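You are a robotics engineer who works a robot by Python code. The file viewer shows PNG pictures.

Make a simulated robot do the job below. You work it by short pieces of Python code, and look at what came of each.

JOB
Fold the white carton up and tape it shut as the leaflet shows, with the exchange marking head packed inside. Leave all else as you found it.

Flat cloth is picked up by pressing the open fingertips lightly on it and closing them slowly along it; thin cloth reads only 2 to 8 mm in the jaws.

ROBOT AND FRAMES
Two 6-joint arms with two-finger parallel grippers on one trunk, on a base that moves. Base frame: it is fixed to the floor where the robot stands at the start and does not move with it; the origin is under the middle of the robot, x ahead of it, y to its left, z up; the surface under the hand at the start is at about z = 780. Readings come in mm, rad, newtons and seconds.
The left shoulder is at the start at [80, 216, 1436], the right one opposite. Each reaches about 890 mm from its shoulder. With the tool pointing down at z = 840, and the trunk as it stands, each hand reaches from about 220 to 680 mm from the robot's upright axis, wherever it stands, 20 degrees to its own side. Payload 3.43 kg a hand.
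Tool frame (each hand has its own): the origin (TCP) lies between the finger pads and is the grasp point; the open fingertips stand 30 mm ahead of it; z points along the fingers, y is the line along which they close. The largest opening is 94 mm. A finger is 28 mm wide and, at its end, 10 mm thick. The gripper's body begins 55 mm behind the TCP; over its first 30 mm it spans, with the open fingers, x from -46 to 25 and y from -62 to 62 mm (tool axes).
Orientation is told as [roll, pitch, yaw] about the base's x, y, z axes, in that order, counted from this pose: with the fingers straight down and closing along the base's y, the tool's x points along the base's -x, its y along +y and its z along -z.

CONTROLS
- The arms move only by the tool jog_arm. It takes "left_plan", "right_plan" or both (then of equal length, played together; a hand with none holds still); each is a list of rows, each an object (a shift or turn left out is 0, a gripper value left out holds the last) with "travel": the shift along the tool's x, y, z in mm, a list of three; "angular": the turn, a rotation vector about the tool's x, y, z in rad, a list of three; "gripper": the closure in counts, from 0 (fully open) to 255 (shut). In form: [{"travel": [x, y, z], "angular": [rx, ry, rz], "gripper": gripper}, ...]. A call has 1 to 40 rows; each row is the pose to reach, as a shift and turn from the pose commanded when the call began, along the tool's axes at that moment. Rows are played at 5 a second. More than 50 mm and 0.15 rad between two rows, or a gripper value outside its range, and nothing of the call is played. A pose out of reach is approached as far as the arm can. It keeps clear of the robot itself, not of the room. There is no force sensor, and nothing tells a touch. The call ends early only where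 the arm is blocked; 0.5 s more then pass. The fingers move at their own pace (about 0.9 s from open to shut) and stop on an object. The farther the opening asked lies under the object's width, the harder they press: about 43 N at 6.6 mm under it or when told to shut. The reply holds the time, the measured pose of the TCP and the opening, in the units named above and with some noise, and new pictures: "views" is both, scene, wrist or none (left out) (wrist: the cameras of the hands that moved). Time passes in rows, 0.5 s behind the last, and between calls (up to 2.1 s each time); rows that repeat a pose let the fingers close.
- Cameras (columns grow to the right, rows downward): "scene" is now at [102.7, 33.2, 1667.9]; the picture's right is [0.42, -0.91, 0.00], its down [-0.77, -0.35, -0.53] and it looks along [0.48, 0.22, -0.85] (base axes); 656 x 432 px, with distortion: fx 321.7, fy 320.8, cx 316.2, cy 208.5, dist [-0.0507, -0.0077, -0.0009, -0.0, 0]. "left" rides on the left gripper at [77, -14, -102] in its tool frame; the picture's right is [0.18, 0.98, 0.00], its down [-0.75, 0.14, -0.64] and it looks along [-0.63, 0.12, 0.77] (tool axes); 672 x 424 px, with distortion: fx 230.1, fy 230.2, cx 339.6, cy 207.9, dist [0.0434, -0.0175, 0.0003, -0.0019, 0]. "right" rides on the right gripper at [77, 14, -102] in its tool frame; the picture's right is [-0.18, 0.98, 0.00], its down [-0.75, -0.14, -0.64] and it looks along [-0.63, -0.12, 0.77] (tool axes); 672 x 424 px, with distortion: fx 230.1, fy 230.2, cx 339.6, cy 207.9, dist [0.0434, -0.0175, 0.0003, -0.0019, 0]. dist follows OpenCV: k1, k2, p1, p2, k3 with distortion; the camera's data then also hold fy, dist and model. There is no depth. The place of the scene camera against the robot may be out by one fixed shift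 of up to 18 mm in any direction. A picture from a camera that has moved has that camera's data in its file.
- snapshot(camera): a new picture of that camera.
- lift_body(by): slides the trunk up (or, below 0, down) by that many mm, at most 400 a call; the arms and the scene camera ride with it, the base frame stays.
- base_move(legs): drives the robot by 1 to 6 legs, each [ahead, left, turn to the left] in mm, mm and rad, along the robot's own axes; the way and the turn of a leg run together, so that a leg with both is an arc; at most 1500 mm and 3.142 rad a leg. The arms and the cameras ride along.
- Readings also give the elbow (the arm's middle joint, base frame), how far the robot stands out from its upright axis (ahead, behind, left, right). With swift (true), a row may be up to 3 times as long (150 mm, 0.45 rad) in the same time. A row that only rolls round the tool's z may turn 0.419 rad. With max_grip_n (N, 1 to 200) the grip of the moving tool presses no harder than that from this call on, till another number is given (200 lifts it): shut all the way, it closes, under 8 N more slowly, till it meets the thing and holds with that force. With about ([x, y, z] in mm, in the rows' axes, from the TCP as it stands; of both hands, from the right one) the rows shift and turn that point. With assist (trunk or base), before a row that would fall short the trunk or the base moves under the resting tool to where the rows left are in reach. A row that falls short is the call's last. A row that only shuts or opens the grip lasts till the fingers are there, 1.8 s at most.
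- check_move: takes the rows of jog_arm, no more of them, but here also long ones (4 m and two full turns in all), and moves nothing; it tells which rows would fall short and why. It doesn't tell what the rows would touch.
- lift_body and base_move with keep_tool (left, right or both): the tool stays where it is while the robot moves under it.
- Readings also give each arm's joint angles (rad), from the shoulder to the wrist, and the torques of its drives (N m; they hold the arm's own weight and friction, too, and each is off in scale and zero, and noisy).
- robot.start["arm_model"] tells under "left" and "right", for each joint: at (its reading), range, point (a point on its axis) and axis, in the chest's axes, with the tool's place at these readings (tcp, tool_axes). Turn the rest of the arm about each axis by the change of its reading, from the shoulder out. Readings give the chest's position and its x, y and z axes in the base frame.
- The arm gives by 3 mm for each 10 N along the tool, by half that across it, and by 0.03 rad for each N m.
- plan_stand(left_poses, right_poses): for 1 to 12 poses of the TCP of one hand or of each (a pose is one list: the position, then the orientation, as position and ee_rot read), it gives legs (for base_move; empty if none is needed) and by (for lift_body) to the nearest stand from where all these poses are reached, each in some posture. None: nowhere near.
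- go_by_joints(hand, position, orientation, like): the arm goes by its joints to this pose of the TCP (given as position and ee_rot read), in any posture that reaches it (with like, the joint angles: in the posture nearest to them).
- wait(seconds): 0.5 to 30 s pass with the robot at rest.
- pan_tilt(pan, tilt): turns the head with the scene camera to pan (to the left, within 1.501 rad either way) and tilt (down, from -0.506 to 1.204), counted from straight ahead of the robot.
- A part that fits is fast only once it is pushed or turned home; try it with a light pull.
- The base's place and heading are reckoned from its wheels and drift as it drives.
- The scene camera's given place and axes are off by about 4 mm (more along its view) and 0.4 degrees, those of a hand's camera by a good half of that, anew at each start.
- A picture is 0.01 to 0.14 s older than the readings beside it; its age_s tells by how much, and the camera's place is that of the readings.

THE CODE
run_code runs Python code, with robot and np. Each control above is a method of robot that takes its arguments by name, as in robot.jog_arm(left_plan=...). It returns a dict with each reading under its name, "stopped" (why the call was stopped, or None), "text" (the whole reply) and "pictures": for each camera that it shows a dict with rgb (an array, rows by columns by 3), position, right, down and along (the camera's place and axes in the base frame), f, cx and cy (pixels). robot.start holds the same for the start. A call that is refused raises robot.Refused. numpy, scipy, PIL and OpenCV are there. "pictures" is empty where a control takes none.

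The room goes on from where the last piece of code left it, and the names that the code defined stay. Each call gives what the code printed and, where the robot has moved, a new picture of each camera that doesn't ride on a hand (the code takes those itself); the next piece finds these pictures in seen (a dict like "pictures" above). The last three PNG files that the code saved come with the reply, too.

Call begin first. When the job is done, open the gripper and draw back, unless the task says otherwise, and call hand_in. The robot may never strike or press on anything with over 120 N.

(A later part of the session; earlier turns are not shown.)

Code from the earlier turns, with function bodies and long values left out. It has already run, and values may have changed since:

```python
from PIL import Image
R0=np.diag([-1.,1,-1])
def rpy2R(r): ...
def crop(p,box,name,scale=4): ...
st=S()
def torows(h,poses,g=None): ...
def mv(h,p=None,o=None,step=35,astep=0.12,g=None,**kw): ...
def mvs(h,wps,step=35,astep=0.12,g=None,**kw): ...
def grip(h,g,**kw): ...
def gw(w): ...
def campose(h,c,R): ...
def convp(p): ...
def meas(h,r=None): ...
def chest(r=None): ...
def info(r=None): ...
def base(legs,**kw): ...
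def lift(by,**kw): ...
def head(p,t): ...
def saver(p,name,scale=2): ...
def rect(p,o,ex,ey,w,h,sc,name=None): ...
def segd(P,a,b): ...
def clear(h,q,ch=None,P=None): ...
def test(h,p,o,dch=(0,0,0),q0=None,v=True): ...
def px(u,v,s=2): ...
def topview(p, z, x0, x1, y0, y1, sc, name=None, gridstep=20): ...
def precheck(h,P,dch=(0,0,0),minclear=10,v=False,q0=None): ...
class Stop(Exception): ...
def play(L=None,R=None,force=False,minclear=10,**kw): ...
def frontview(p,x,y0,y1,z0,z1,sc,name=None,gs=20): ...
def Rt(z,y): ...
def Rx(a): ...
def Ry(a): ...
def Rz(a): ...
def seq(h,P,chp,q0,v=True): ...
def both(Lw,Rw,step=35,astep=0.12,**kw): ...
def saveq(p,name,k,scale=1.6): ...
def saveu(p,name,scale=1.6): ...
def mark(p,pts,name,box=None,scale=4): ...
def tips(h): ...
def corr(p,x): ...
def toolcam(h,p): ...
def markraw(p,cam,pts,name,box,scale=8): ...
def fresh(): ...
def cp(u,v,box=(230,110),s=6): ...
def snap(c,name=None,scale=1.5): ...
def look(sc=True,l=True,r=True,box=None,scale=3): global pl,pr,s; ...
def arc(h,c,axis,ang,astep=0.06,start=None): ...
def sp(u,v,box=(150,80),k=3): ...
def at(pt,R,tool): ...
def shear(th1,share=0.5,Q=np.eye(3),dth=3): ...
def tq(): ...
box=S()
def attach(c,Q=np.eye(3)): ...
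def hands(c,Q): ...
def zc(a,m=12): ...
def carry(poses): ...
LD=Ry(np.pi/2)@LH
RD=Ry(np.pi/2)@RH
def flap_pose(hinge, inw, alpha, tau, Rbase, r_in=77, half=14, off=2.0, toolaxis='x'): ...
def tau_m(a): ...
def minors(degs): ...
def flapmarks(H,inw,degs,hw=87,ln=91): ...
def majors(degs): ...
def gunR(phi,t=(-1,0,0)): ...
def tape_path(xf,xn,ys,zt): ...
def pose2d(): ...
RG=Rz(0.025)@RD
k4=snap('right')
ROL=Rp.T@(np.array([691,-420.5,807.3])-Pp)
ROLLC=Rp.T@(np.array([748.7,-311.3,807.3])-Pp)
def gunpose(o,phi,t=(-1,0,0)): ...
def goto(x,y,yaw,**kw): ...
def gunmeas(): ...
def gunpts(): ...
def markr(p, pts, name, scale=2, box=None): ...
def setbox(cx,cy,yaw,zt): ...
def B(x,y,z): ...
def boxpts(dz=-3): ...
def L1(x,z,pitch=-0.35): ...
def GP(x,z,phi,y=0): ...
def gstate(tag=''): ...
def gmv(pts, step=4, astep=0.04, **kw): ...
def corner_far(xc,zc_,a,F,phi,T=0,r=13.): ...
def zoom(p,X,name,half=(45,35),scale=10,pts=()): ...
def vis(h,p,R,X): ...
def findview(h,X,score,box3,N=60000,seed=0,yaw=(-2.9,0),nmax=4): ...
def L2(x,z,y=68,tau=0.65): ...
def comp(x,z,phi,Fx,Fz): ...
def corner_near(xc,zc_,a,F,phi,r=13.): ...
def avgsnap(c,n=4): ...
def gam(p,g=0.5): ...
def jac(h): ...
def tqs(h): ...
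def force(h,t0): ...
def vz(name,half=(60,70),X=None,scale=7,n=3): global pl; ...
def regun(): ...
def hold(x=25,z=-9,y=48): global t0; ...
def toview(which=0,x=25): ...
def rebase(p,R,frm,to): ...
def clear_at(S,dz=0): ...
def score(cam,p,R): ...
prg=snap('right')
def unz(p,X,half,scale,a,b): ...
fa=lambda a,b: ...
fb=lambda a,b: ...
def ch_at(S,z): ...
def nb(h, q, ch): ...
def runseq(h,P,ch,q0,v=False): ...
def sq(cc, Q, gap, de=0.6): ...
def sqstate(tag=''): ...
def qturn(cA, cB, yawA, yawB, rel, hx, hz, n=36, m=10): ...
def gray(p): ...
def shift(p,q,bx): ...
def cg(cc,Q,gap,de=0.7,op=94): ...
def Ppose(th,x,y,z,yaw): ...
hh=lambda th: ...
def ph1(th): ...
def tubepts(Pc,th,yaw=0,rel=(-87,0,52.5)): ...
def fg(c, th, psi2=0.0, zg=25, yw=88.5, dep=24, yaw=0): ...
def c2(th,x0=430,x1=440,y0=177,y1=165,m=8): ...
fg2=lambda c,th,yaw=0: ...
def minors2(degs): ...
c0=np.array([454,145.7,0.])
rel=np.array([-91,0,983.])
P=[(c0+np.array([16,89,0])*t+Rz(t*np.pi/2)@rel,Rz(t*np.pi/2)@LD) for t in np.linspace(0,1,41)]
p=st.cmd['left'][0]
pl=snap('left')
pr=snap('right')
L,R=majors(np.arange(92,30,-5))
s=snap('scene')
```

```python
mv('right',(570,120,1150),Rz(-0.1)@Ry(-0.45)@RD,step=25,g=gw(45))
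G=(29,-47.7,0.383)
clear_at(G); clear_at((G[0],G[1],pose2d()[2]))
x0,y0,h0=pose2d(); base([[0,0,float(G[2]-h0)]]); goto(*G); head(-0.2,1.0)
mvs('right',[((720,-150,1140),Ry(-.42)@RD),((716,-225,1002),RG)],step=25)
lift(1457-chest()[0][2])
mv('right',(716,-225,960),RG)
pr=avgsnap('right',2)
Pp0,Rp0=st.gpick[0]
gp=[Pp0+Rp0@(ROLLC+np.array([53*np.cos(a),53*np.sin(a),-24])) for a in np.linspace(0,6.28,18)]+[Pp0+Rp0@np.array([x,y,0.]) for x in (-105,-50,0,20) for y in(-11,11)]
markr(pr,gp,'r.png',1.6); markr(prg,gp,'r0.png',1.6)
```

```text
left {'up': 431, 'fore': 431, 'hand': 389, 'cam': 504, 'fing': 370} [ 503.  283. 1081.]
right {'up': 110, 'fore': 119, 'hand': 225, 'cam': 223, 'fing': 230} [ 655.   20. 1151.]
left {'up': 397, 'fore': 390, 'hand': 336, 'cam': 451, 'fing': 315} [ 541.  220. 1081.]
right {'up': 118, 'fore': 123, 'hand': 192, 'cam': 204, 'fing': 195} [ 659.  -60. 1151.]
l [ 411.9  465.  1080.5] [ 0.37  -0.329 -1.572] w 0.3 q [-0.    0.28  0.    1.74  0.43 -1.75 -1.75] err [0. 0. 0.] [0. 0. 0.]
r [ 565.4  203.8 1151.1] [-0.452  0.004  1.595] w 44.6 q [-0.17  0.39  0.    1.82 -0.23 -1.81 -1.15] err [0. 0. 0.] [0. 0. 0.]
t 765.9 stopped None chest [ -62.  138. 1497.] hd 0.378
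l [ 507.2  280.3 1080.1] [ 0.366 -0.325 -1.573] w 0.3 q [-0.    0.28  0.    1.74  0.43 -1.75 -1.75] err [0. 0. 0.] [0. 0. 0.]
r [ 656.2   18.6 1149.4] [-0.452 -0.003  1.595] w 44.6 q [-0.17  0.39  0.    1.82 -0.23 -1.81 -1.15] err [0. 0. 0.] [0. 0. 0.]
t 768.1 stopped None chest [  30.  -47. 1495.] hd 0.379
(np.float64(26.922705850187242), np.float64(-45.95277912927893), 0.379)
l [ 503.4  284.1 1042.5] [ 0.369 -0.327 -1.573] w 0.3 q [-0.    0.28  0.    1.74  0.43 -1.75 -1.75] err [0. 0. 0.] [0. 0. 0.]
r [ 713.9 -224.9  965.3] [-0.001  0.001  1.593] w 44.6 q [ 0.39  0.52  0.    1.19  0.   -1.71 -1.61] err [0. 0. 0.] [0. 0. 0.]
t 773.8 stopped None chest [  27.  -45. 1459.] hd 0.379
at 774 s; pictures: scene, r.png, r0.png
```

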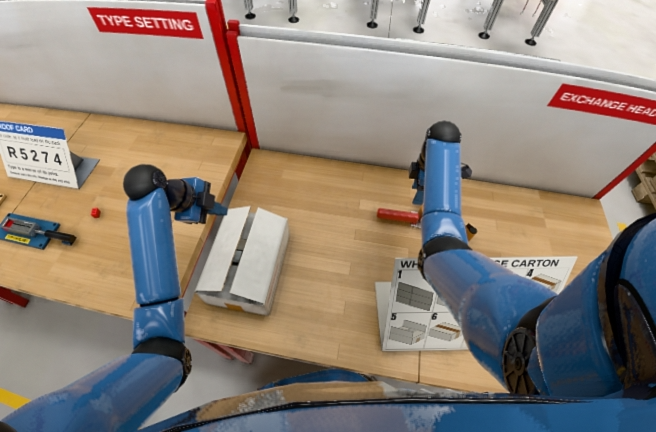

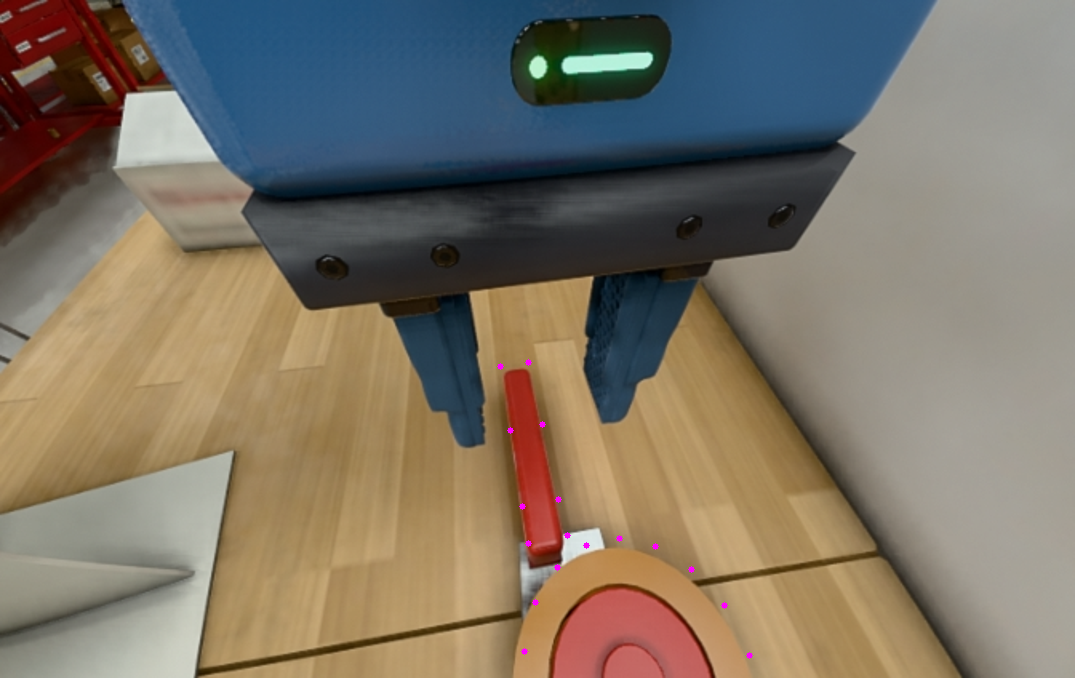

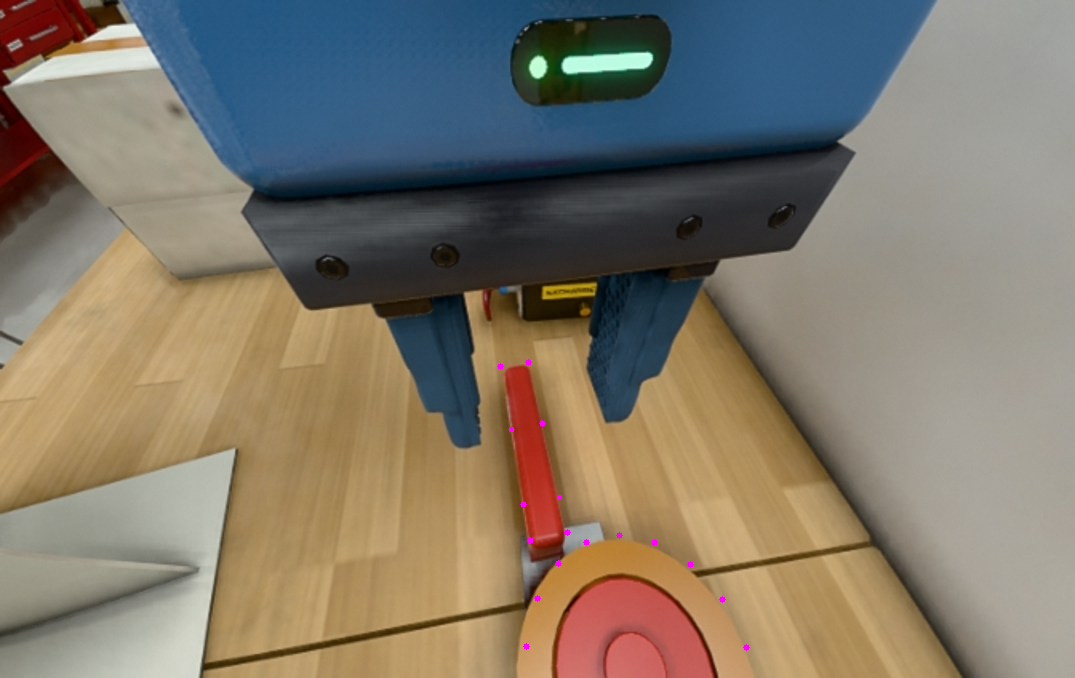

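```python
pg=np.array([715.7,-236,830.5])
mv('right',pg+[0,0,30],RG,step=12); mv('right',pg,RG,step=6); fresh()
grip('right',255); fresh(); info(); st.gpick2=(meas('right'),pose2d())
mv('right',pg+[0,0,40],RG,step=5); fresh(); info()
k5=snap('right')
Image.fromarray(np.hstack([np.rot90(k4['rgb'],2),np.rot90(k5['rgb'],2)])).resize((2016,636)).save('r.png')
print(shift(k4,k5,(170,0,400,130)))
mv('right',(716,-225,960),RG,step=15)
lift(1498-chest()[0][2])
```

```text
l [ 503.7  284.3 1042.1] [ 0.369 -0.327 -1.573] w 0.3 q [-0.    0.28  0.    1.74  0.43 -1.75 -1.75] err [ 0.3  0.2 -0.4] [0. 0. 0.]
r [ 716.2 -236.3  831.3] [-0.001  0.     1.602] w 21.8 q [ 0.42  0.71  0.    0.41  0.   -1.12 -1.64] err [ 0.5 -0.3  0.8] [ 0.    -0.001  0.006]
t 780.1 stopped None chest [  28.  -43. 1458.] hd 0.379
l [ 505.   283.4 1041.7] [ 0.367 -0.326 -1.573] w 0.3 q [-0.    0.28  0.    1.74  0.43 -1.75 -1.75] err [ 1.6 -0.7 -0.8] [ 0.001  0.002 -0.001]
r [ 715.8 -236.2  869.7] [0.003 0.001 1.602] w 21.8 q [ 0.42  0.58  0.    0.78 -0.   -1.37 -1.64] err [ 0.1 -0.2 -0.8] [-0.001  0.003  0.006]
t 782.8 stopped None chest [  29.  -43. 1458.] hd 0.379
[ 0.69 -1.88]
l [ 505.8  282.3 1080.7] [ 0.367 -0.326 -1.573] w 0.3 q [-0.01  0.28  0.    1.74  0.43 -1.75 -1.75] err [0. 0. 0.] [0. 0. 0.]
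r [ 717.9 -224.8  997.4] [0.005 0.001 1.602] w 21.8 q [ 0.39  0.53  0.    1.15 -0.   -1.69 -1.62] err [0. 0. 0.] [0. 0. 0.]
t 786.4 stopped None chest [  30.  -44. 1498.] hd 0.379
at 786 s; pictures: scene
```

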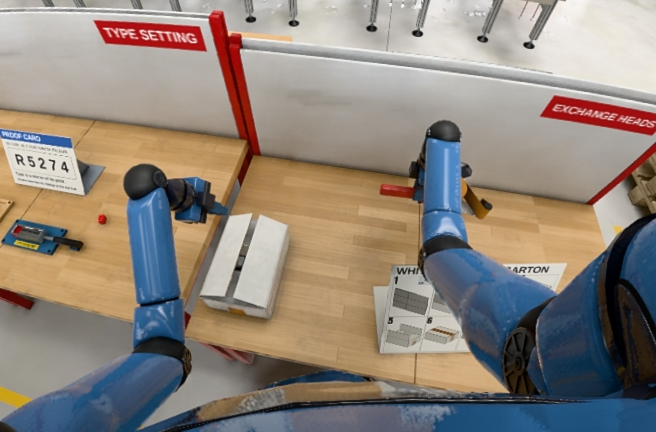

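```python
mv('left',(470,330,1160),rpy2R((0,-0.55,0.1)),step=25,g=gw(40))
mvs('right',[((720,-60,1080),Rx(0.5)@Ry(-0.1)@RD),((700,30,1180),Rx(1.2)@RD),((700,40,1280),Rx(np.pi/2)@RD)],step=25,astep=0.08)
S=(-50,110,0.452); clear_at(S); clear_at(S,-144)
goto(*S)
setbox(470.5,235.5,0,885)
p,R=GP(175,75,-5); mv('right',p+[0,0,144],R,step=20)
lift(1354-chest()[0][2]); head(-0.2,1.0)
s=avgsnap('scene',3); mark(s,boxpts(-1),'s.png',(220,110,420,330),4.5); topview(s,884,300,640,100,380,3,'t.png')
```

```text
left {'up': 621, 'fore': 630, 'hand': 623, 'cam': 645, 'fing': 622} [ 364.  519. 1160.]
right {'up': 171, 'fore': 175, 'hand': 286, 'cam': 308, 'fing': 389} [ 615.  245. 1281.]
left {'up': 593, 'fore': 603, 'hand': 604, 'cam': 626, 'fing': 614} [ 364.  519. 1016.]
right {'up': 113, 'fore': 101, 'hand': 211, 'cam': 270, 'fing': 333} [ 615.  245. 1137.]
l [ 367.6  514.7 1160.2] [ 0.    -0.553  0.166] w 40.1 q [-0.    0.19  0.    2.12  0.15 -1.77 -0.21] err [0. 0. 0.] [0. 0. 0.]
r [ 617.6  240.3 1280.8] [-0.657 -1.566  2.292] w 21.8 q [ 0.28  0.51  0.    1.44  1.53 -1.48 -1.2 ] err [0. 0. 0.] [0. 0. 0.]
t 796.9 stopped None chest [ -46.  110. 1496.] hd 0.446
(np.float64(-47.517877049246714), np.float64(107.88248866582876), 0.44599999999999995)
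l [ 366.7  512.3 1016.9] [ 0.002 -0.555  0.164] w 40.1 q [-0.    0.18  0.    2.12  0.15 -1.76 -0.21] err [0. 0. 0.] [0. 0. 0.]
r [ 691.9  210.  1143.3] [ 1.595 -1.483 -0.021] w 21.8 q [ 0.35  0.69  0.    1.13  1.55 -1.48 -1.23] err [0. 0. 0.] [0. 0. 0.]
t 800.6 stopped None chest [ -46.  109. 1356.] hd 0.446
at 802 s; pictures: scene, s.png, t.png
```

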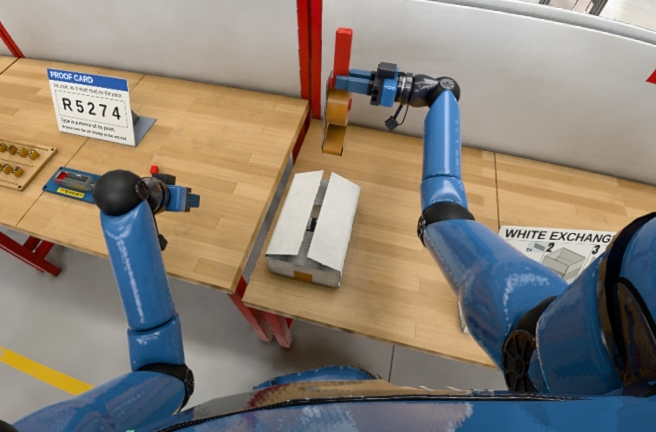

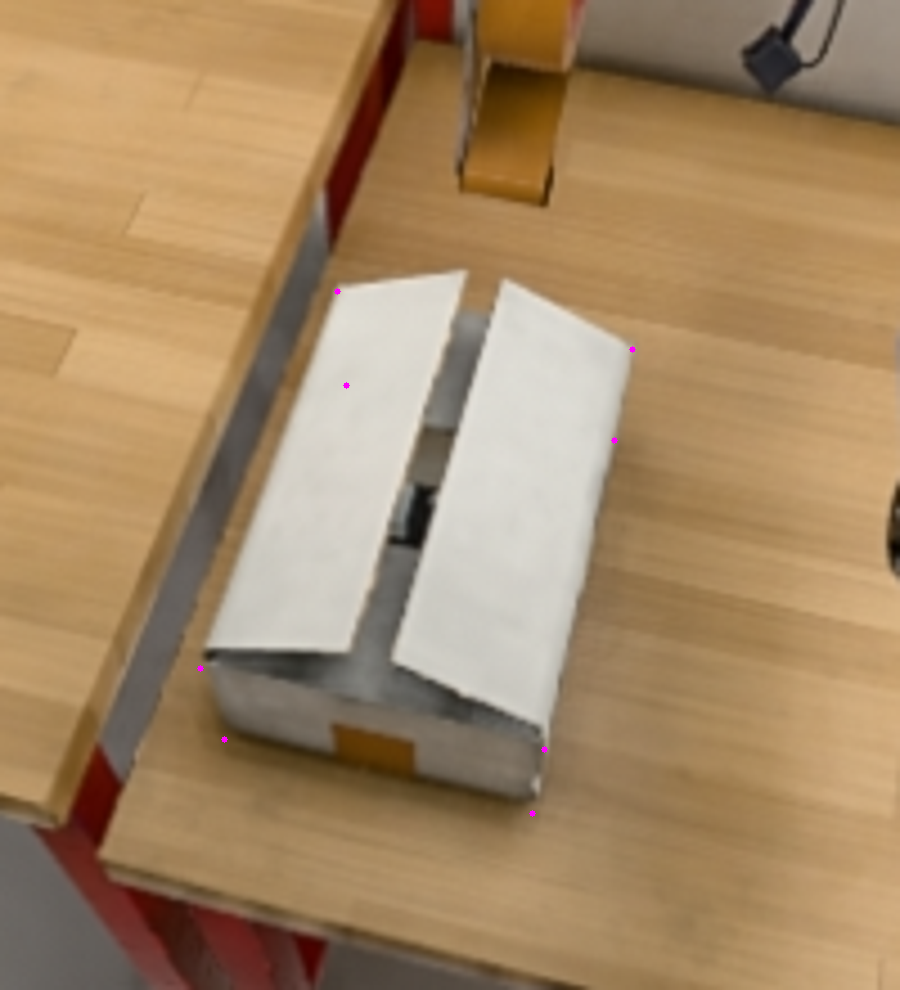

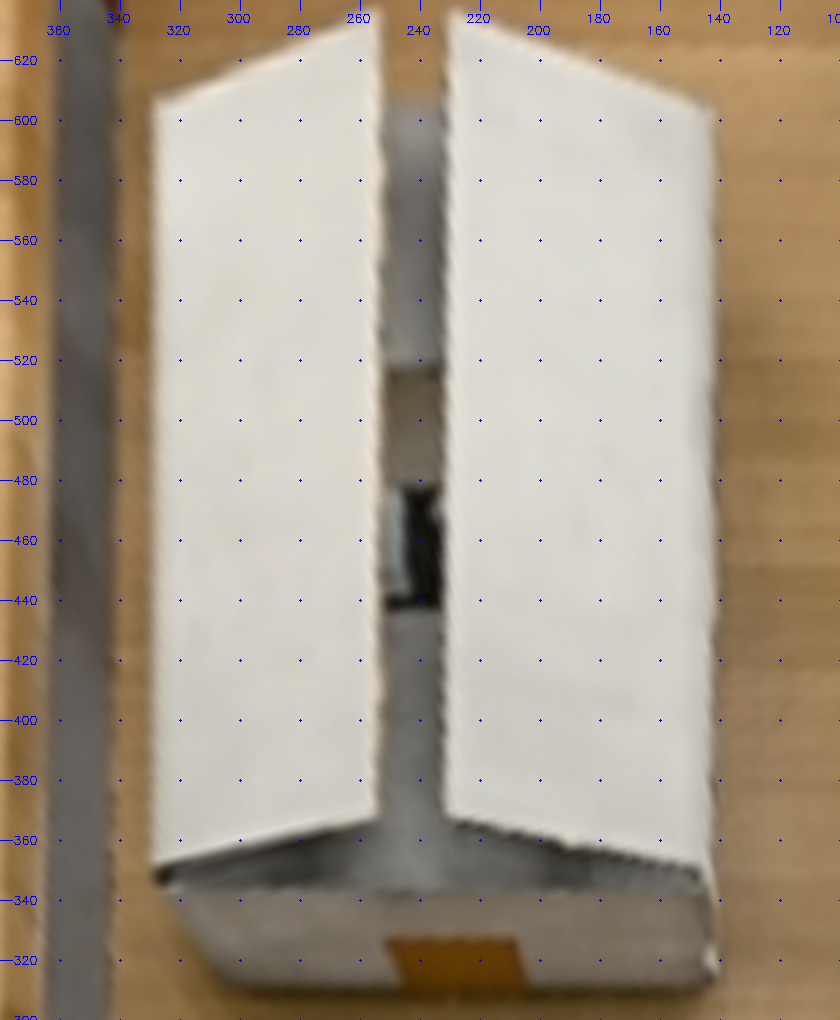

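```python
setbox(474,235.5,0,885)
mvs('left',[L1(40,90),L1(40,50)],step=25,g=gw(40)); t0=tqs('left'); mvs('left',[L1(40,8)],step=5)
for z in (0,-4,-7):
    mv('left',*L1(40,z),step=2); print(z,np.round(meas('left')[0]-st.cmd['left'][0],1),np.round(force('left',t0),1))
mvs('right',[GP(162,20,-7)],step=12,astep=0.05); st.g=np.array((162,20,-7.))
print(precheck('right',[GP(156,-60,-7),GP(135,-60,-11)],v=True))
gmv([(156,-60,-7)],step=10); fresh(); gstate()
s=avgsnap('scene',2); mark(s,boxpts(0),'s.png',(220,110,420,330),4.5); pl=snap('left'); markr(pl,boxpts(0)+gunpts(),'l.png',1.8)
```

```text
0 [0.3 1.  2.9] [ 0.3  0.3 -5.7]
-4 [0.6 0.1 4.6] [ 0.5  0.2 -6.9]
-7 [0.8 0.8 6.5] [  2.5  -0.3 -11.4]
right ok True margin 0.54 leaflet 77 max joint step 0.34 qend [ 0.34  0.67  0.    0.72  1.59 -1.47 -1.56]
True
 cmd [156.   0. -60.] is [156.1   2.3 -61.2] d [ 0.1  2.3 -1.2] rot [0.007 0.003 0.003] q7 tq -0.08 w 21.8 Lerr [0.8 0.8 6.5]
at 815 s; pictures: scene, s.png, l.png
```

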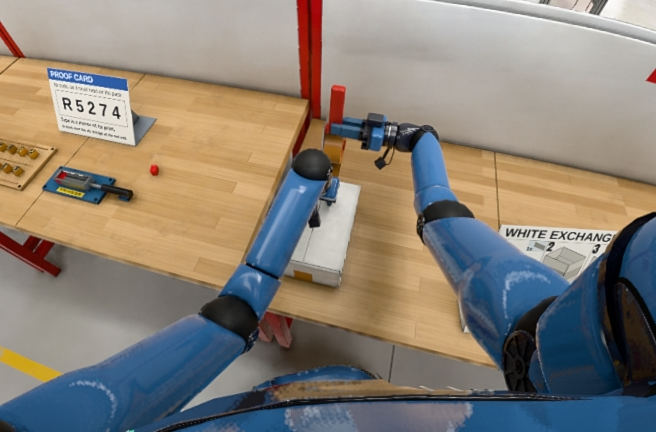

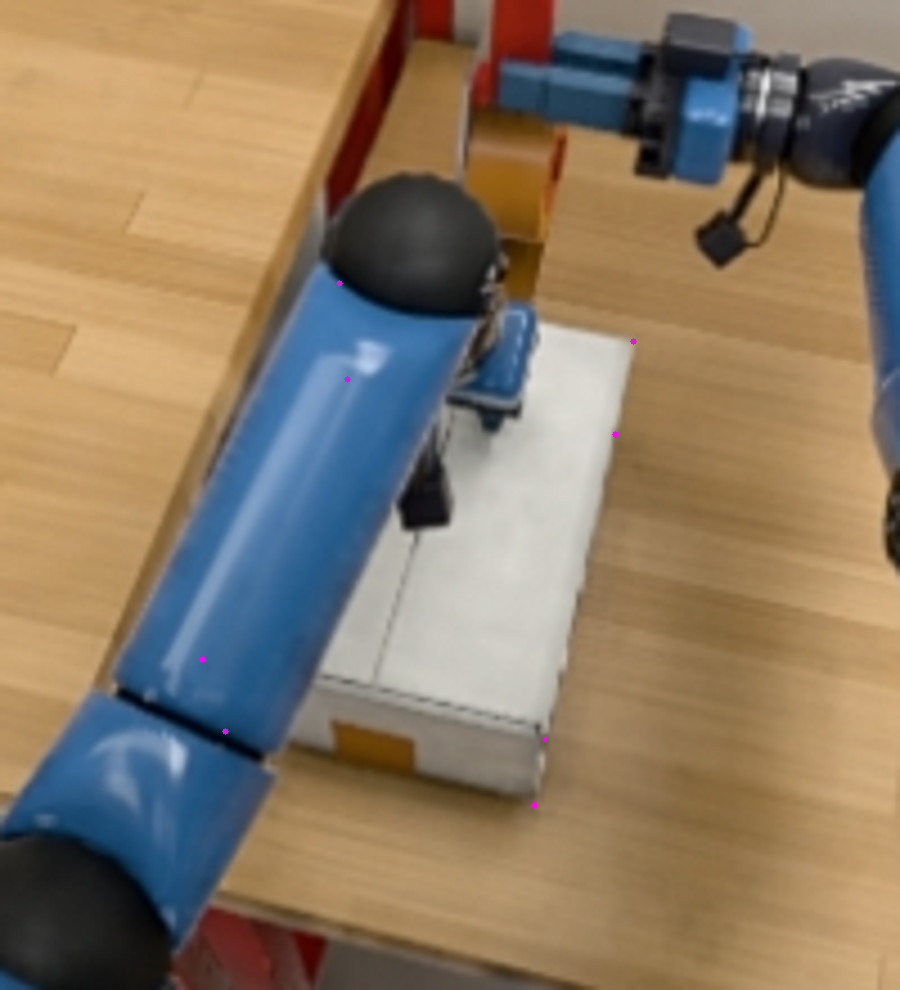

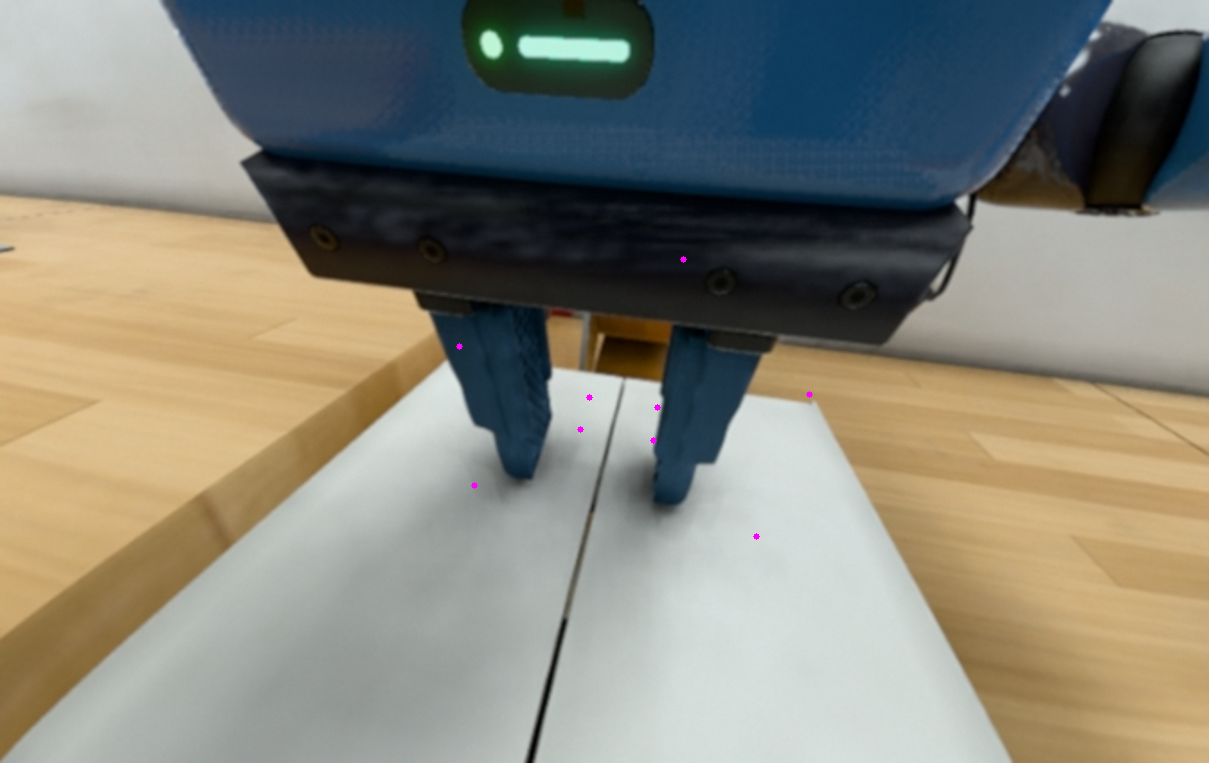

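```python
tr0=tqs('right')
for x in (149,145,141,137,133):
    gmv([(x,-60,-7-(156-x)*0.18)],step=2); gstate(str(x))
    P,R=meas('right'); dx=(box.Q.T@(P+R@ROL-box.c))[0]-x
    if dx>9.5: break
xp=x; php=st.g[2]
for z in (-45,-30,-15,-4):
    gmv([(xp,z,php)],step=3); gstate(str(z))
```

```text
149 cmd [149.   0. -60.] is [150.5   2.1 -60.3] d [ 1.5  2.1 -0.3] rot [ 0.005  0.    -0.009] q7 tq -0.08 w 21.8 Lerr [0.8 0.8 6.5]
145 cmd [145.   0. -60.] is [144.4   1.9 -59.7] d [-0.6  1.9  0.3] rot [ 0.005 -0.    -0.002] q7 tq -0.03 w 21.8 Lerr [0.8 0.8 6.5]
141 cmd [141.   0. -60.] is [146.2   1.5 -60. ] d [ 5.2  1.5 -0. ] rot [ 0.004  0.005 -0.019] q7 tq 0.32 w 21.8 Lerr [0.8 0.8 6.5]
137 cmd [137.   0. -60.] is [145.5   1.7 -60.3] d [ 8.5  1.7 -0.3] rot [ 0.007  0.003 -0.03 ] q7 tq 0.68 w 21.8 Lerr [0.8 0.8 6.5]
133 cmd [133.   0. -60.] is [144.    2.1 -62.1] d [11.   2.1 -2.1] rot [ 0.002 -0.001 -0.045] q7 tq 0.98 w 21.8 Lerr [0.9 0.8 6.5]
-45 cmd [133.   0. -45.] is [144.5   3.3 -47.7] d [11.5  3.3 -2.7] rot [ 0.002 -0.001 -0.045] q7 tq 0.94 w 21.8 Lerr [0.9 0.8 6.5]
-30 cmd [133.   0. -30.] is [143.4   2.6 -33.8] d [10.4  2.6 -3.8] rot [ 0.002 -0.    -0.043] q7 tq 0.96 w 21.8 Lerr [0.9 0.8 6.5]
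-15 cmd [133.   0. -15.] is [143.    2.2 -18.2] d [10.   2.2 -3.2] rot [ 0.004  0.    -0.042] q7 tq 0.9 w 21.8 Lerr [0.8 0.8 6.5]
-4 cmd [133.   0.  -4.] is [143.6   3.3  -7.7] d [10.6  3.3 -3.7] rot [ 0.003 -0.    -0.046] q7 tq 0.98 w 21.8 Lerr [0.8 0.8 6.5]
at 824 s; pictures: scene
```

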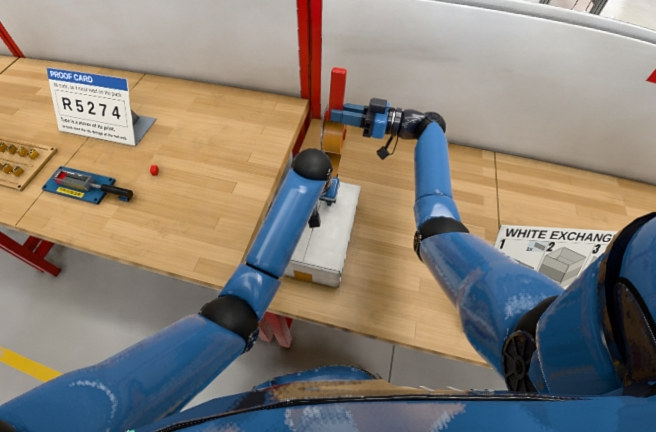

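```python
for a,F,phi in ((20,6,-10),(45,7,-8),(70,9,-5),(90,10,-2)):
    gmv([corner_far(129.5,-2.5,a,F,phi)],step=2,astep=0.02); gstate(str(a))
for x in (118,105):
    gmv([(x+1,5,0)],step=3,astep=0.02); gstate(str(x))
pl=avgsnap('left',2); markr(pl,[],'l.png',2); zoom(pl,gunmeas()[0],'l0.png',half=(50,35),scale=9,pts=gunpts()[:2])
```

```text
20 cmd [133.3   0.    3.3] is [136.5   1.5   5. ] d [3.2 1.5 1.8] rot [ 0.005  0.001 -0.011] q7 tq 0.28 w 21.8 Lerr [0.7 0.8 6.5]
45 cmd [132.4   0.    6.1] is [134.8   2.2   5.8] d [ 2.4  2.2 -0.3] rot [ 0.004 -0.    -0.012] q7 tq 0.36 w 21.8 Lerr [0.8 0.8 6.5]
70 cmd [131.5   0.    6.6] is [133.9   1.5   5.3] d [ 2.4  1.5 -1.4] rot [ 0.005  0.004 -0.016] q7 tq 0.19 w 21.8 Lerr [0.8 0.8 6.5]
90 cmd [132.2   0.    6. ] is [135.2   2.1   5.2] d [ 3.   2.1 -0.7] rot [ 0.002  0.003 -0.016] q7 tq 0.26 w 21.8 Lerr [0.8 0.8 6.5]
118 cmd [119.   0.   5.] is [133.4   2.4   6.5] d [14.4  2.4  1.5] rot [ 0.01  -0.002 -0.061] q7 tq 1.23 w 21.8 Lerr [0.8 0.8 6.4]
105 cmd [106.   0.   5.] is [123.9   2.2   8.6] d [17.9  2.2  3.6] rot [ 0.012 -0.006 -0.072] q7 tq 1.39 w 23.4 Lerr [0.6 0.8 6.4]
at 831 s; pictures: scene, l.png, l0.png
```

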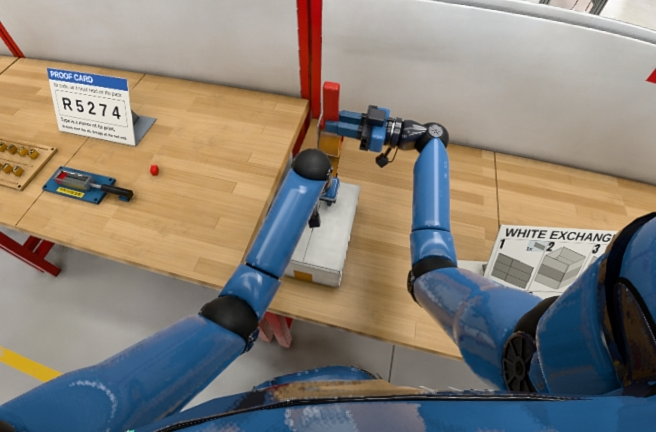

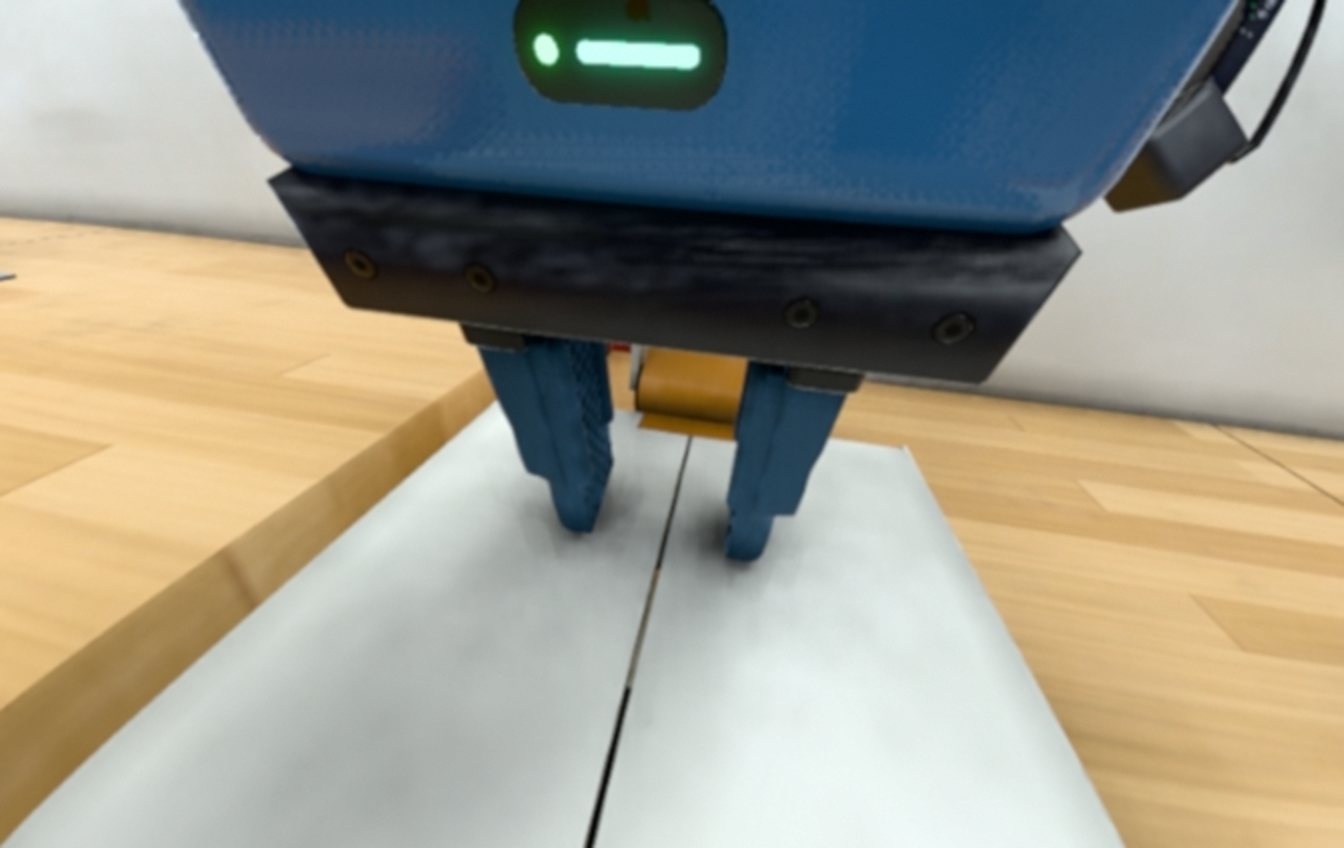

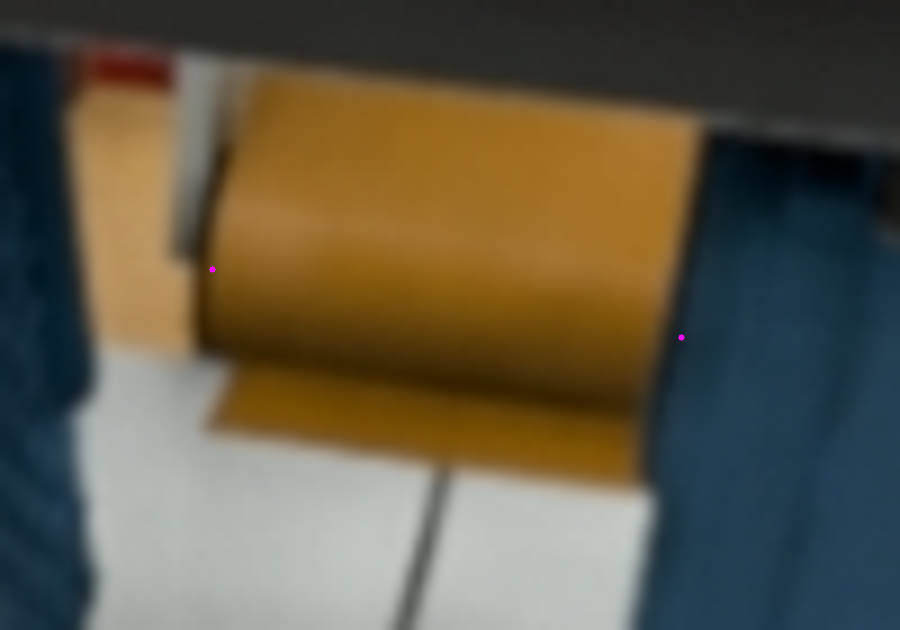

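```python
gmv([(118,6,0)],step=3); gstate('back')
gmv([(122,10,0),(119,12.5,0)],step=2); gstate('up')
gmv([(112,12,0)],step=2); gstate('on')
tr0=tqs('right')
for z in (9,6.5,4.5):
    gmv([(112+(12-z)*0.25,z,0)],step=2); gstate(str(z)); print('   F',np.round(force('right',tr0),1))
k6=snap('right'); print(shift(k5,k6,(170,0,400,130)))
pl=avgsnap('left',2); zoom(pl,gunmeas()[0],'l0.png',half=(50,35),scale=9,pts=gunpts()[:2])
P,R=meas('right'); markr(k6,[P+R@(ROLLC+np.array([53*np.cos(a),53*np.sin(a),-24])) for a in np.linspace(0,6.28,36)],'r.png',1.4)
```

```text
back cmd [118.   0.   6.] is [125.4   2.9   8.7] d [7.4 2.9 2.7] rot [ 0.006 -0.001 -0.034] q7 tq 0.65 w 23.1 Lerr [0.6 0.8 6.5]
up cmd [119.    0.   12.5] is [119.5   2.4  12.2] d [ 0.5  2.4 -0.3] rot [ 0.001  0.003 -0.   ] q7 tq -0.06 w 21.4 Lerr [0.6 0.8 6.5]
on cmd [112.   0.  12.] is [111.6   3.   12.5] d [-0.4  3.   0.5] rot [-0.001  0.002 -0.002] q7 tq -0.17 w 21.4 Lerr [0.6 0.8 6.5]
9 cmd [112.8   0.    9. ] is [112.3   4.5  11.8] d [-0.4  4.5  2.8] rot [ 0.003 -0.    -0.002] q7 tq -0.12 w 21.4 Lerr [0.6 0.8 6.5]
   F [ 0.7  0.9 -2.3]
6.5 cmd [113.4   0.    6.5] is [112.9   4.   10.5] d [-0.5  4.   4. ] rot [ 0.003 -0.005  0.002] q7 tq -0.32 w 21.4 Lerr [0.5 0.8 6.5]
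   F [  0.7   1.5 -11. ]
4.5 cmd [113.9   0.    4.5] is [113.    3.8  10.4] d [-0.8  3.8  5.9] rot [-0.001 -0.006  0.003] q7 tq -0.39 w 21.4 Lerr [0.5 0.8 6.5]
   F [ -0.    1.  -12.3]
[-0.6   0.55]
at 836 s; pictures: scene, l0.png, r.png
```

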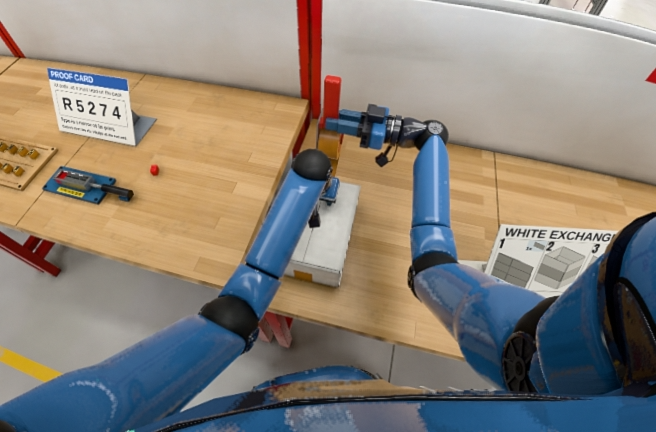

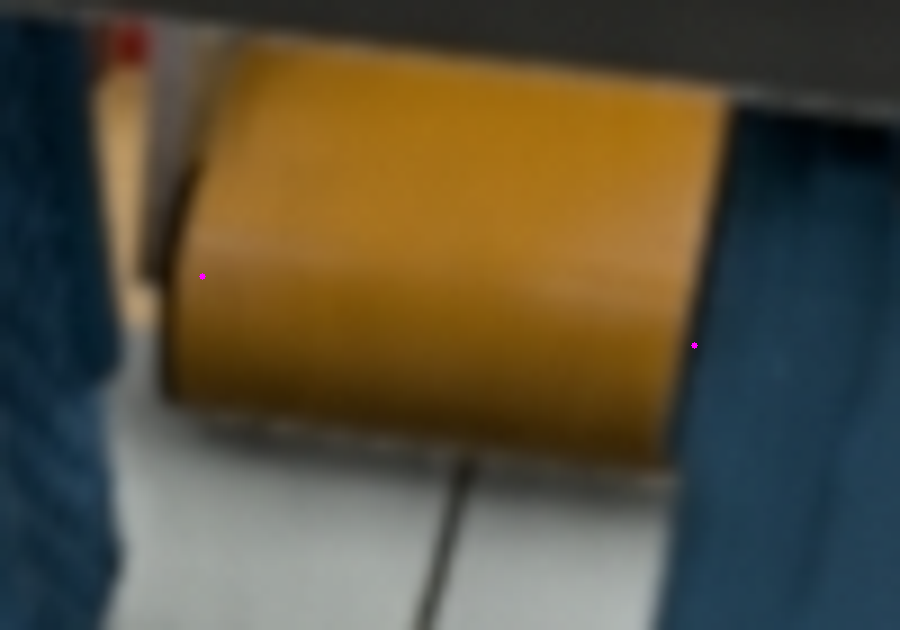

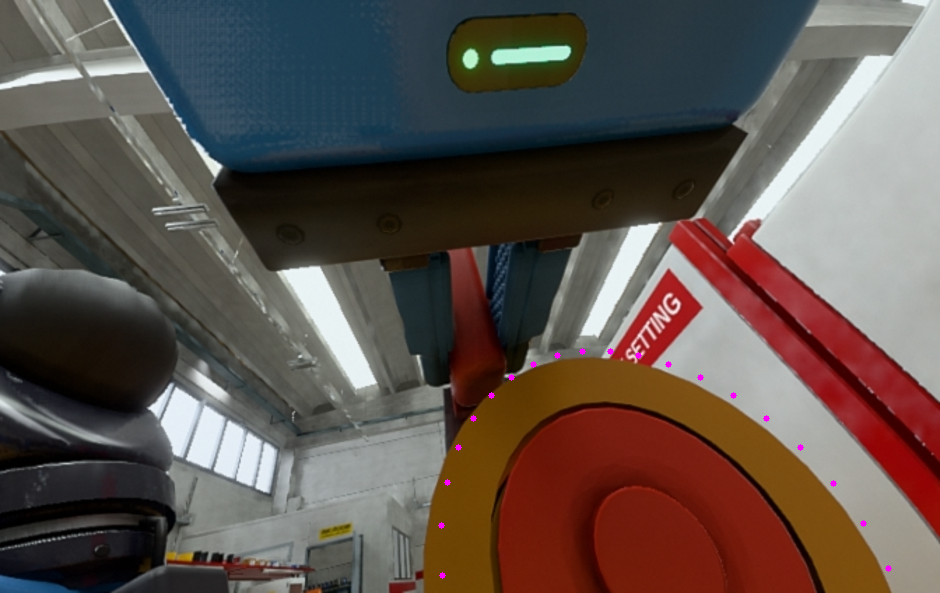

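```python
mvs('left',[L1(40,10),L1(25,45)],step=6)
mvs('left',[L2(15,60,y=95)],step=20,astep=0.1); grip('left',gw(80))
mvs('left',[L2(25,25,y=70),L2(25,6,y=70)],step=10); t0=tqs('left'); mv('left',*L2(25,-7,y=70),step=2.5); print(np.round(meas('left')[0]-st.cmd['left'][0],1),np.round(force('left',t0),1)); gstate()
box.c[1]-=1; gmv([(95,4.5,0)],step=3); gstate('95')
box.c[1]-=1; gmv([(70,4.5,0)],step=4); gstate('70')
for x in (40,10,-20):
    gmv([(x,4.5,0)],step=4); gstate(str(x))
pl=snap('left'); markr(pl,[],'l.png',1.8)
s=snap('scene'); crop(s,(220,110,420,330),'s.png',4.5)
```

```text
[0.7 1.1 6.3] [  4.6   0.7 -12.8]
 cmd [113.9   0.    4.5] is [114.3   3.6  10.2] d [0.4 3.6 5.7] rot [ 0.003 -0.01  -0.004] q7 tq -0.28 w 21.4 Lerr [0.7 1.1 6.3]
95 cmd [95.   0.   4.5] is [94.6  4.1 10.6] d [-0.4  4.1  6.1] rot [ 0.003 -0.012 -0.004] q7 tq -0.27 w 21.4 Lerr [0.7 1.1 6.3]
70 cmd [70.   0.   4.5] is [70.3  4.7  9.7] d [0.3 4.7 5.2] rot [ 0.005 -0.013 -0.005] q7 tq -0.31 w 21.4 Lerr [0.7 1.1 6.3]
40 cmd [40.   0.   4.5] is [40.1  3.8 11.1] d [0.1 3.8 6.6] rot [ 0.005 -0.008 -0.004] q7 tq -0.16 w 21.4 Lerr [0.7 1.1 6.2]
10 cmd [10.   0.   4.5] is [ 9.5  3.6 10.6] d [-0.5  3.6  6.1] rot [ 0.004 -0.009 -0.004] q7 tq -0.32 w 21.4 Lerr [0.7 1.1 6.2]
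-20 cmd [-20.    0.    4.5] is [-20.2   3.8  11.2] d [-0.2  3.8  6.7] rot [ 0.003 -0.013 -0.002] q7 tq -0.21 w 21.4 Lerr [0.7 1.1 6.2]
at 856 s; pictures: scene, l.png, s.png
```

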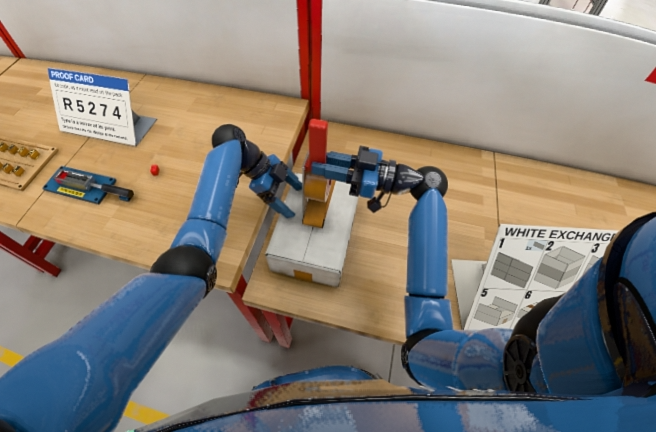

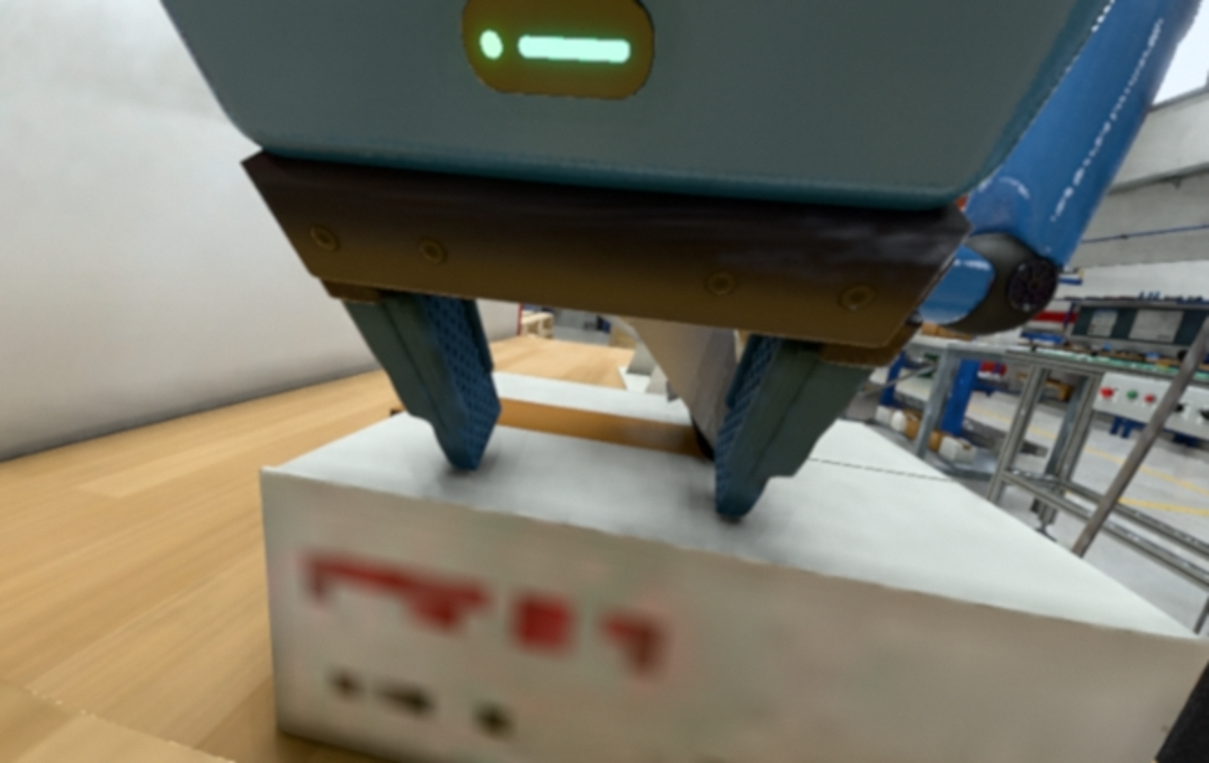

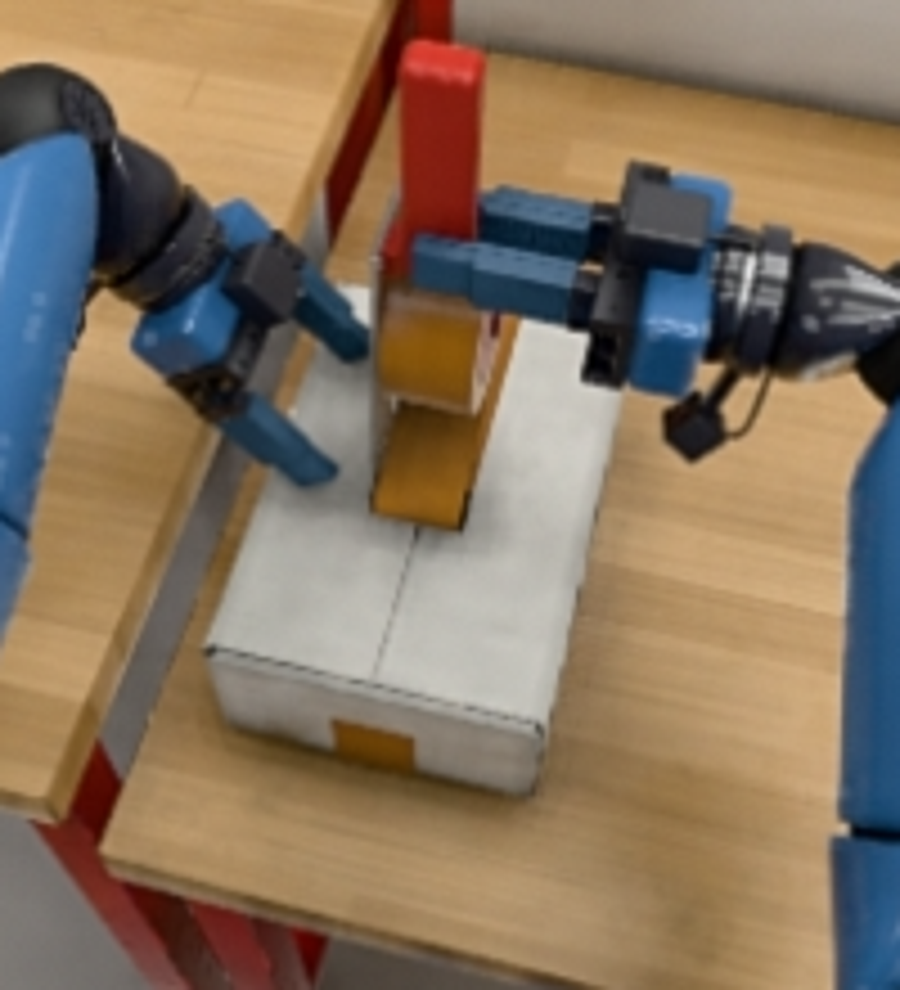

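```python
for x,phi in ((-50,0),(-80,5),(-105,12),(-120,18),(-127,25)):
    gmv([comp(x,10.5,phi,0,11)],step=4,astep=0.025); gstate(str(x))
s=snap('scene'); crop(s,(200,150,420,380),'s.png',4)
P=[GP(*g) for g in [(-135,5,35),(-140,0,45),(-141,-8,53),(-137,-30,53),(-137,-62,53),(-140,-60,35)]]
print(precheck('right',P,v=True)); print(robot.check_move(right_plan=torows('right',P))['text'][:400])
```

```text
-50 cmd [-47.5   0.    5.7] is [-47.6   2.2  11.9] d [-0.   2.2  6.2] rot [ 0.003 -0.009 -0.004] q7 tq -0.17 w 21.4 Lerr [0.7 1.1 6.2]
-80 cmd [-78.8   0.    6. ] is [-79.3   4.1  11.8] d [-0.4  4.1  5.7] rot [ 0.002 -0.01  -0.007] q7 tq -0.11 w 21.4 Lerr [0.8 1.1 6.2]
-105 cmd [-105.7    0.     6.1] is [-103.6    5.    11.6] d [2.1 5.  5.5] rot [ 0.009 -0.007 -0.018] q7 tq 0.11 w 21.4 Lerr [0.8 1.1 6.2]
-120 cmd [-122.3    0.     5.8] is [-117.3    3.8   12.8] d [5.  3.8 7.1] rot [ 0.002 -0.01  -0.028] q7 tq 0.51 w 21.4 Lerr [0.8 1.1 6.2]
-127 cmd [-131.    0.    5.] is [-125.4    4.    12. ] d [5.6 4.  7. ] rot [ 0.005 -0.007 -0.033] q7 tq 0.53 w 21.4 Lerr [0.8 1.1 6.2]
right ok True margin 0.21 leaflet 157 max joint step 0.51 qend [ 0.05 -0.58  0.    2.15  1.57 -1.17 -2.18]
True
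every row is in reach
at 865 s; pictures: scene, s.png
```

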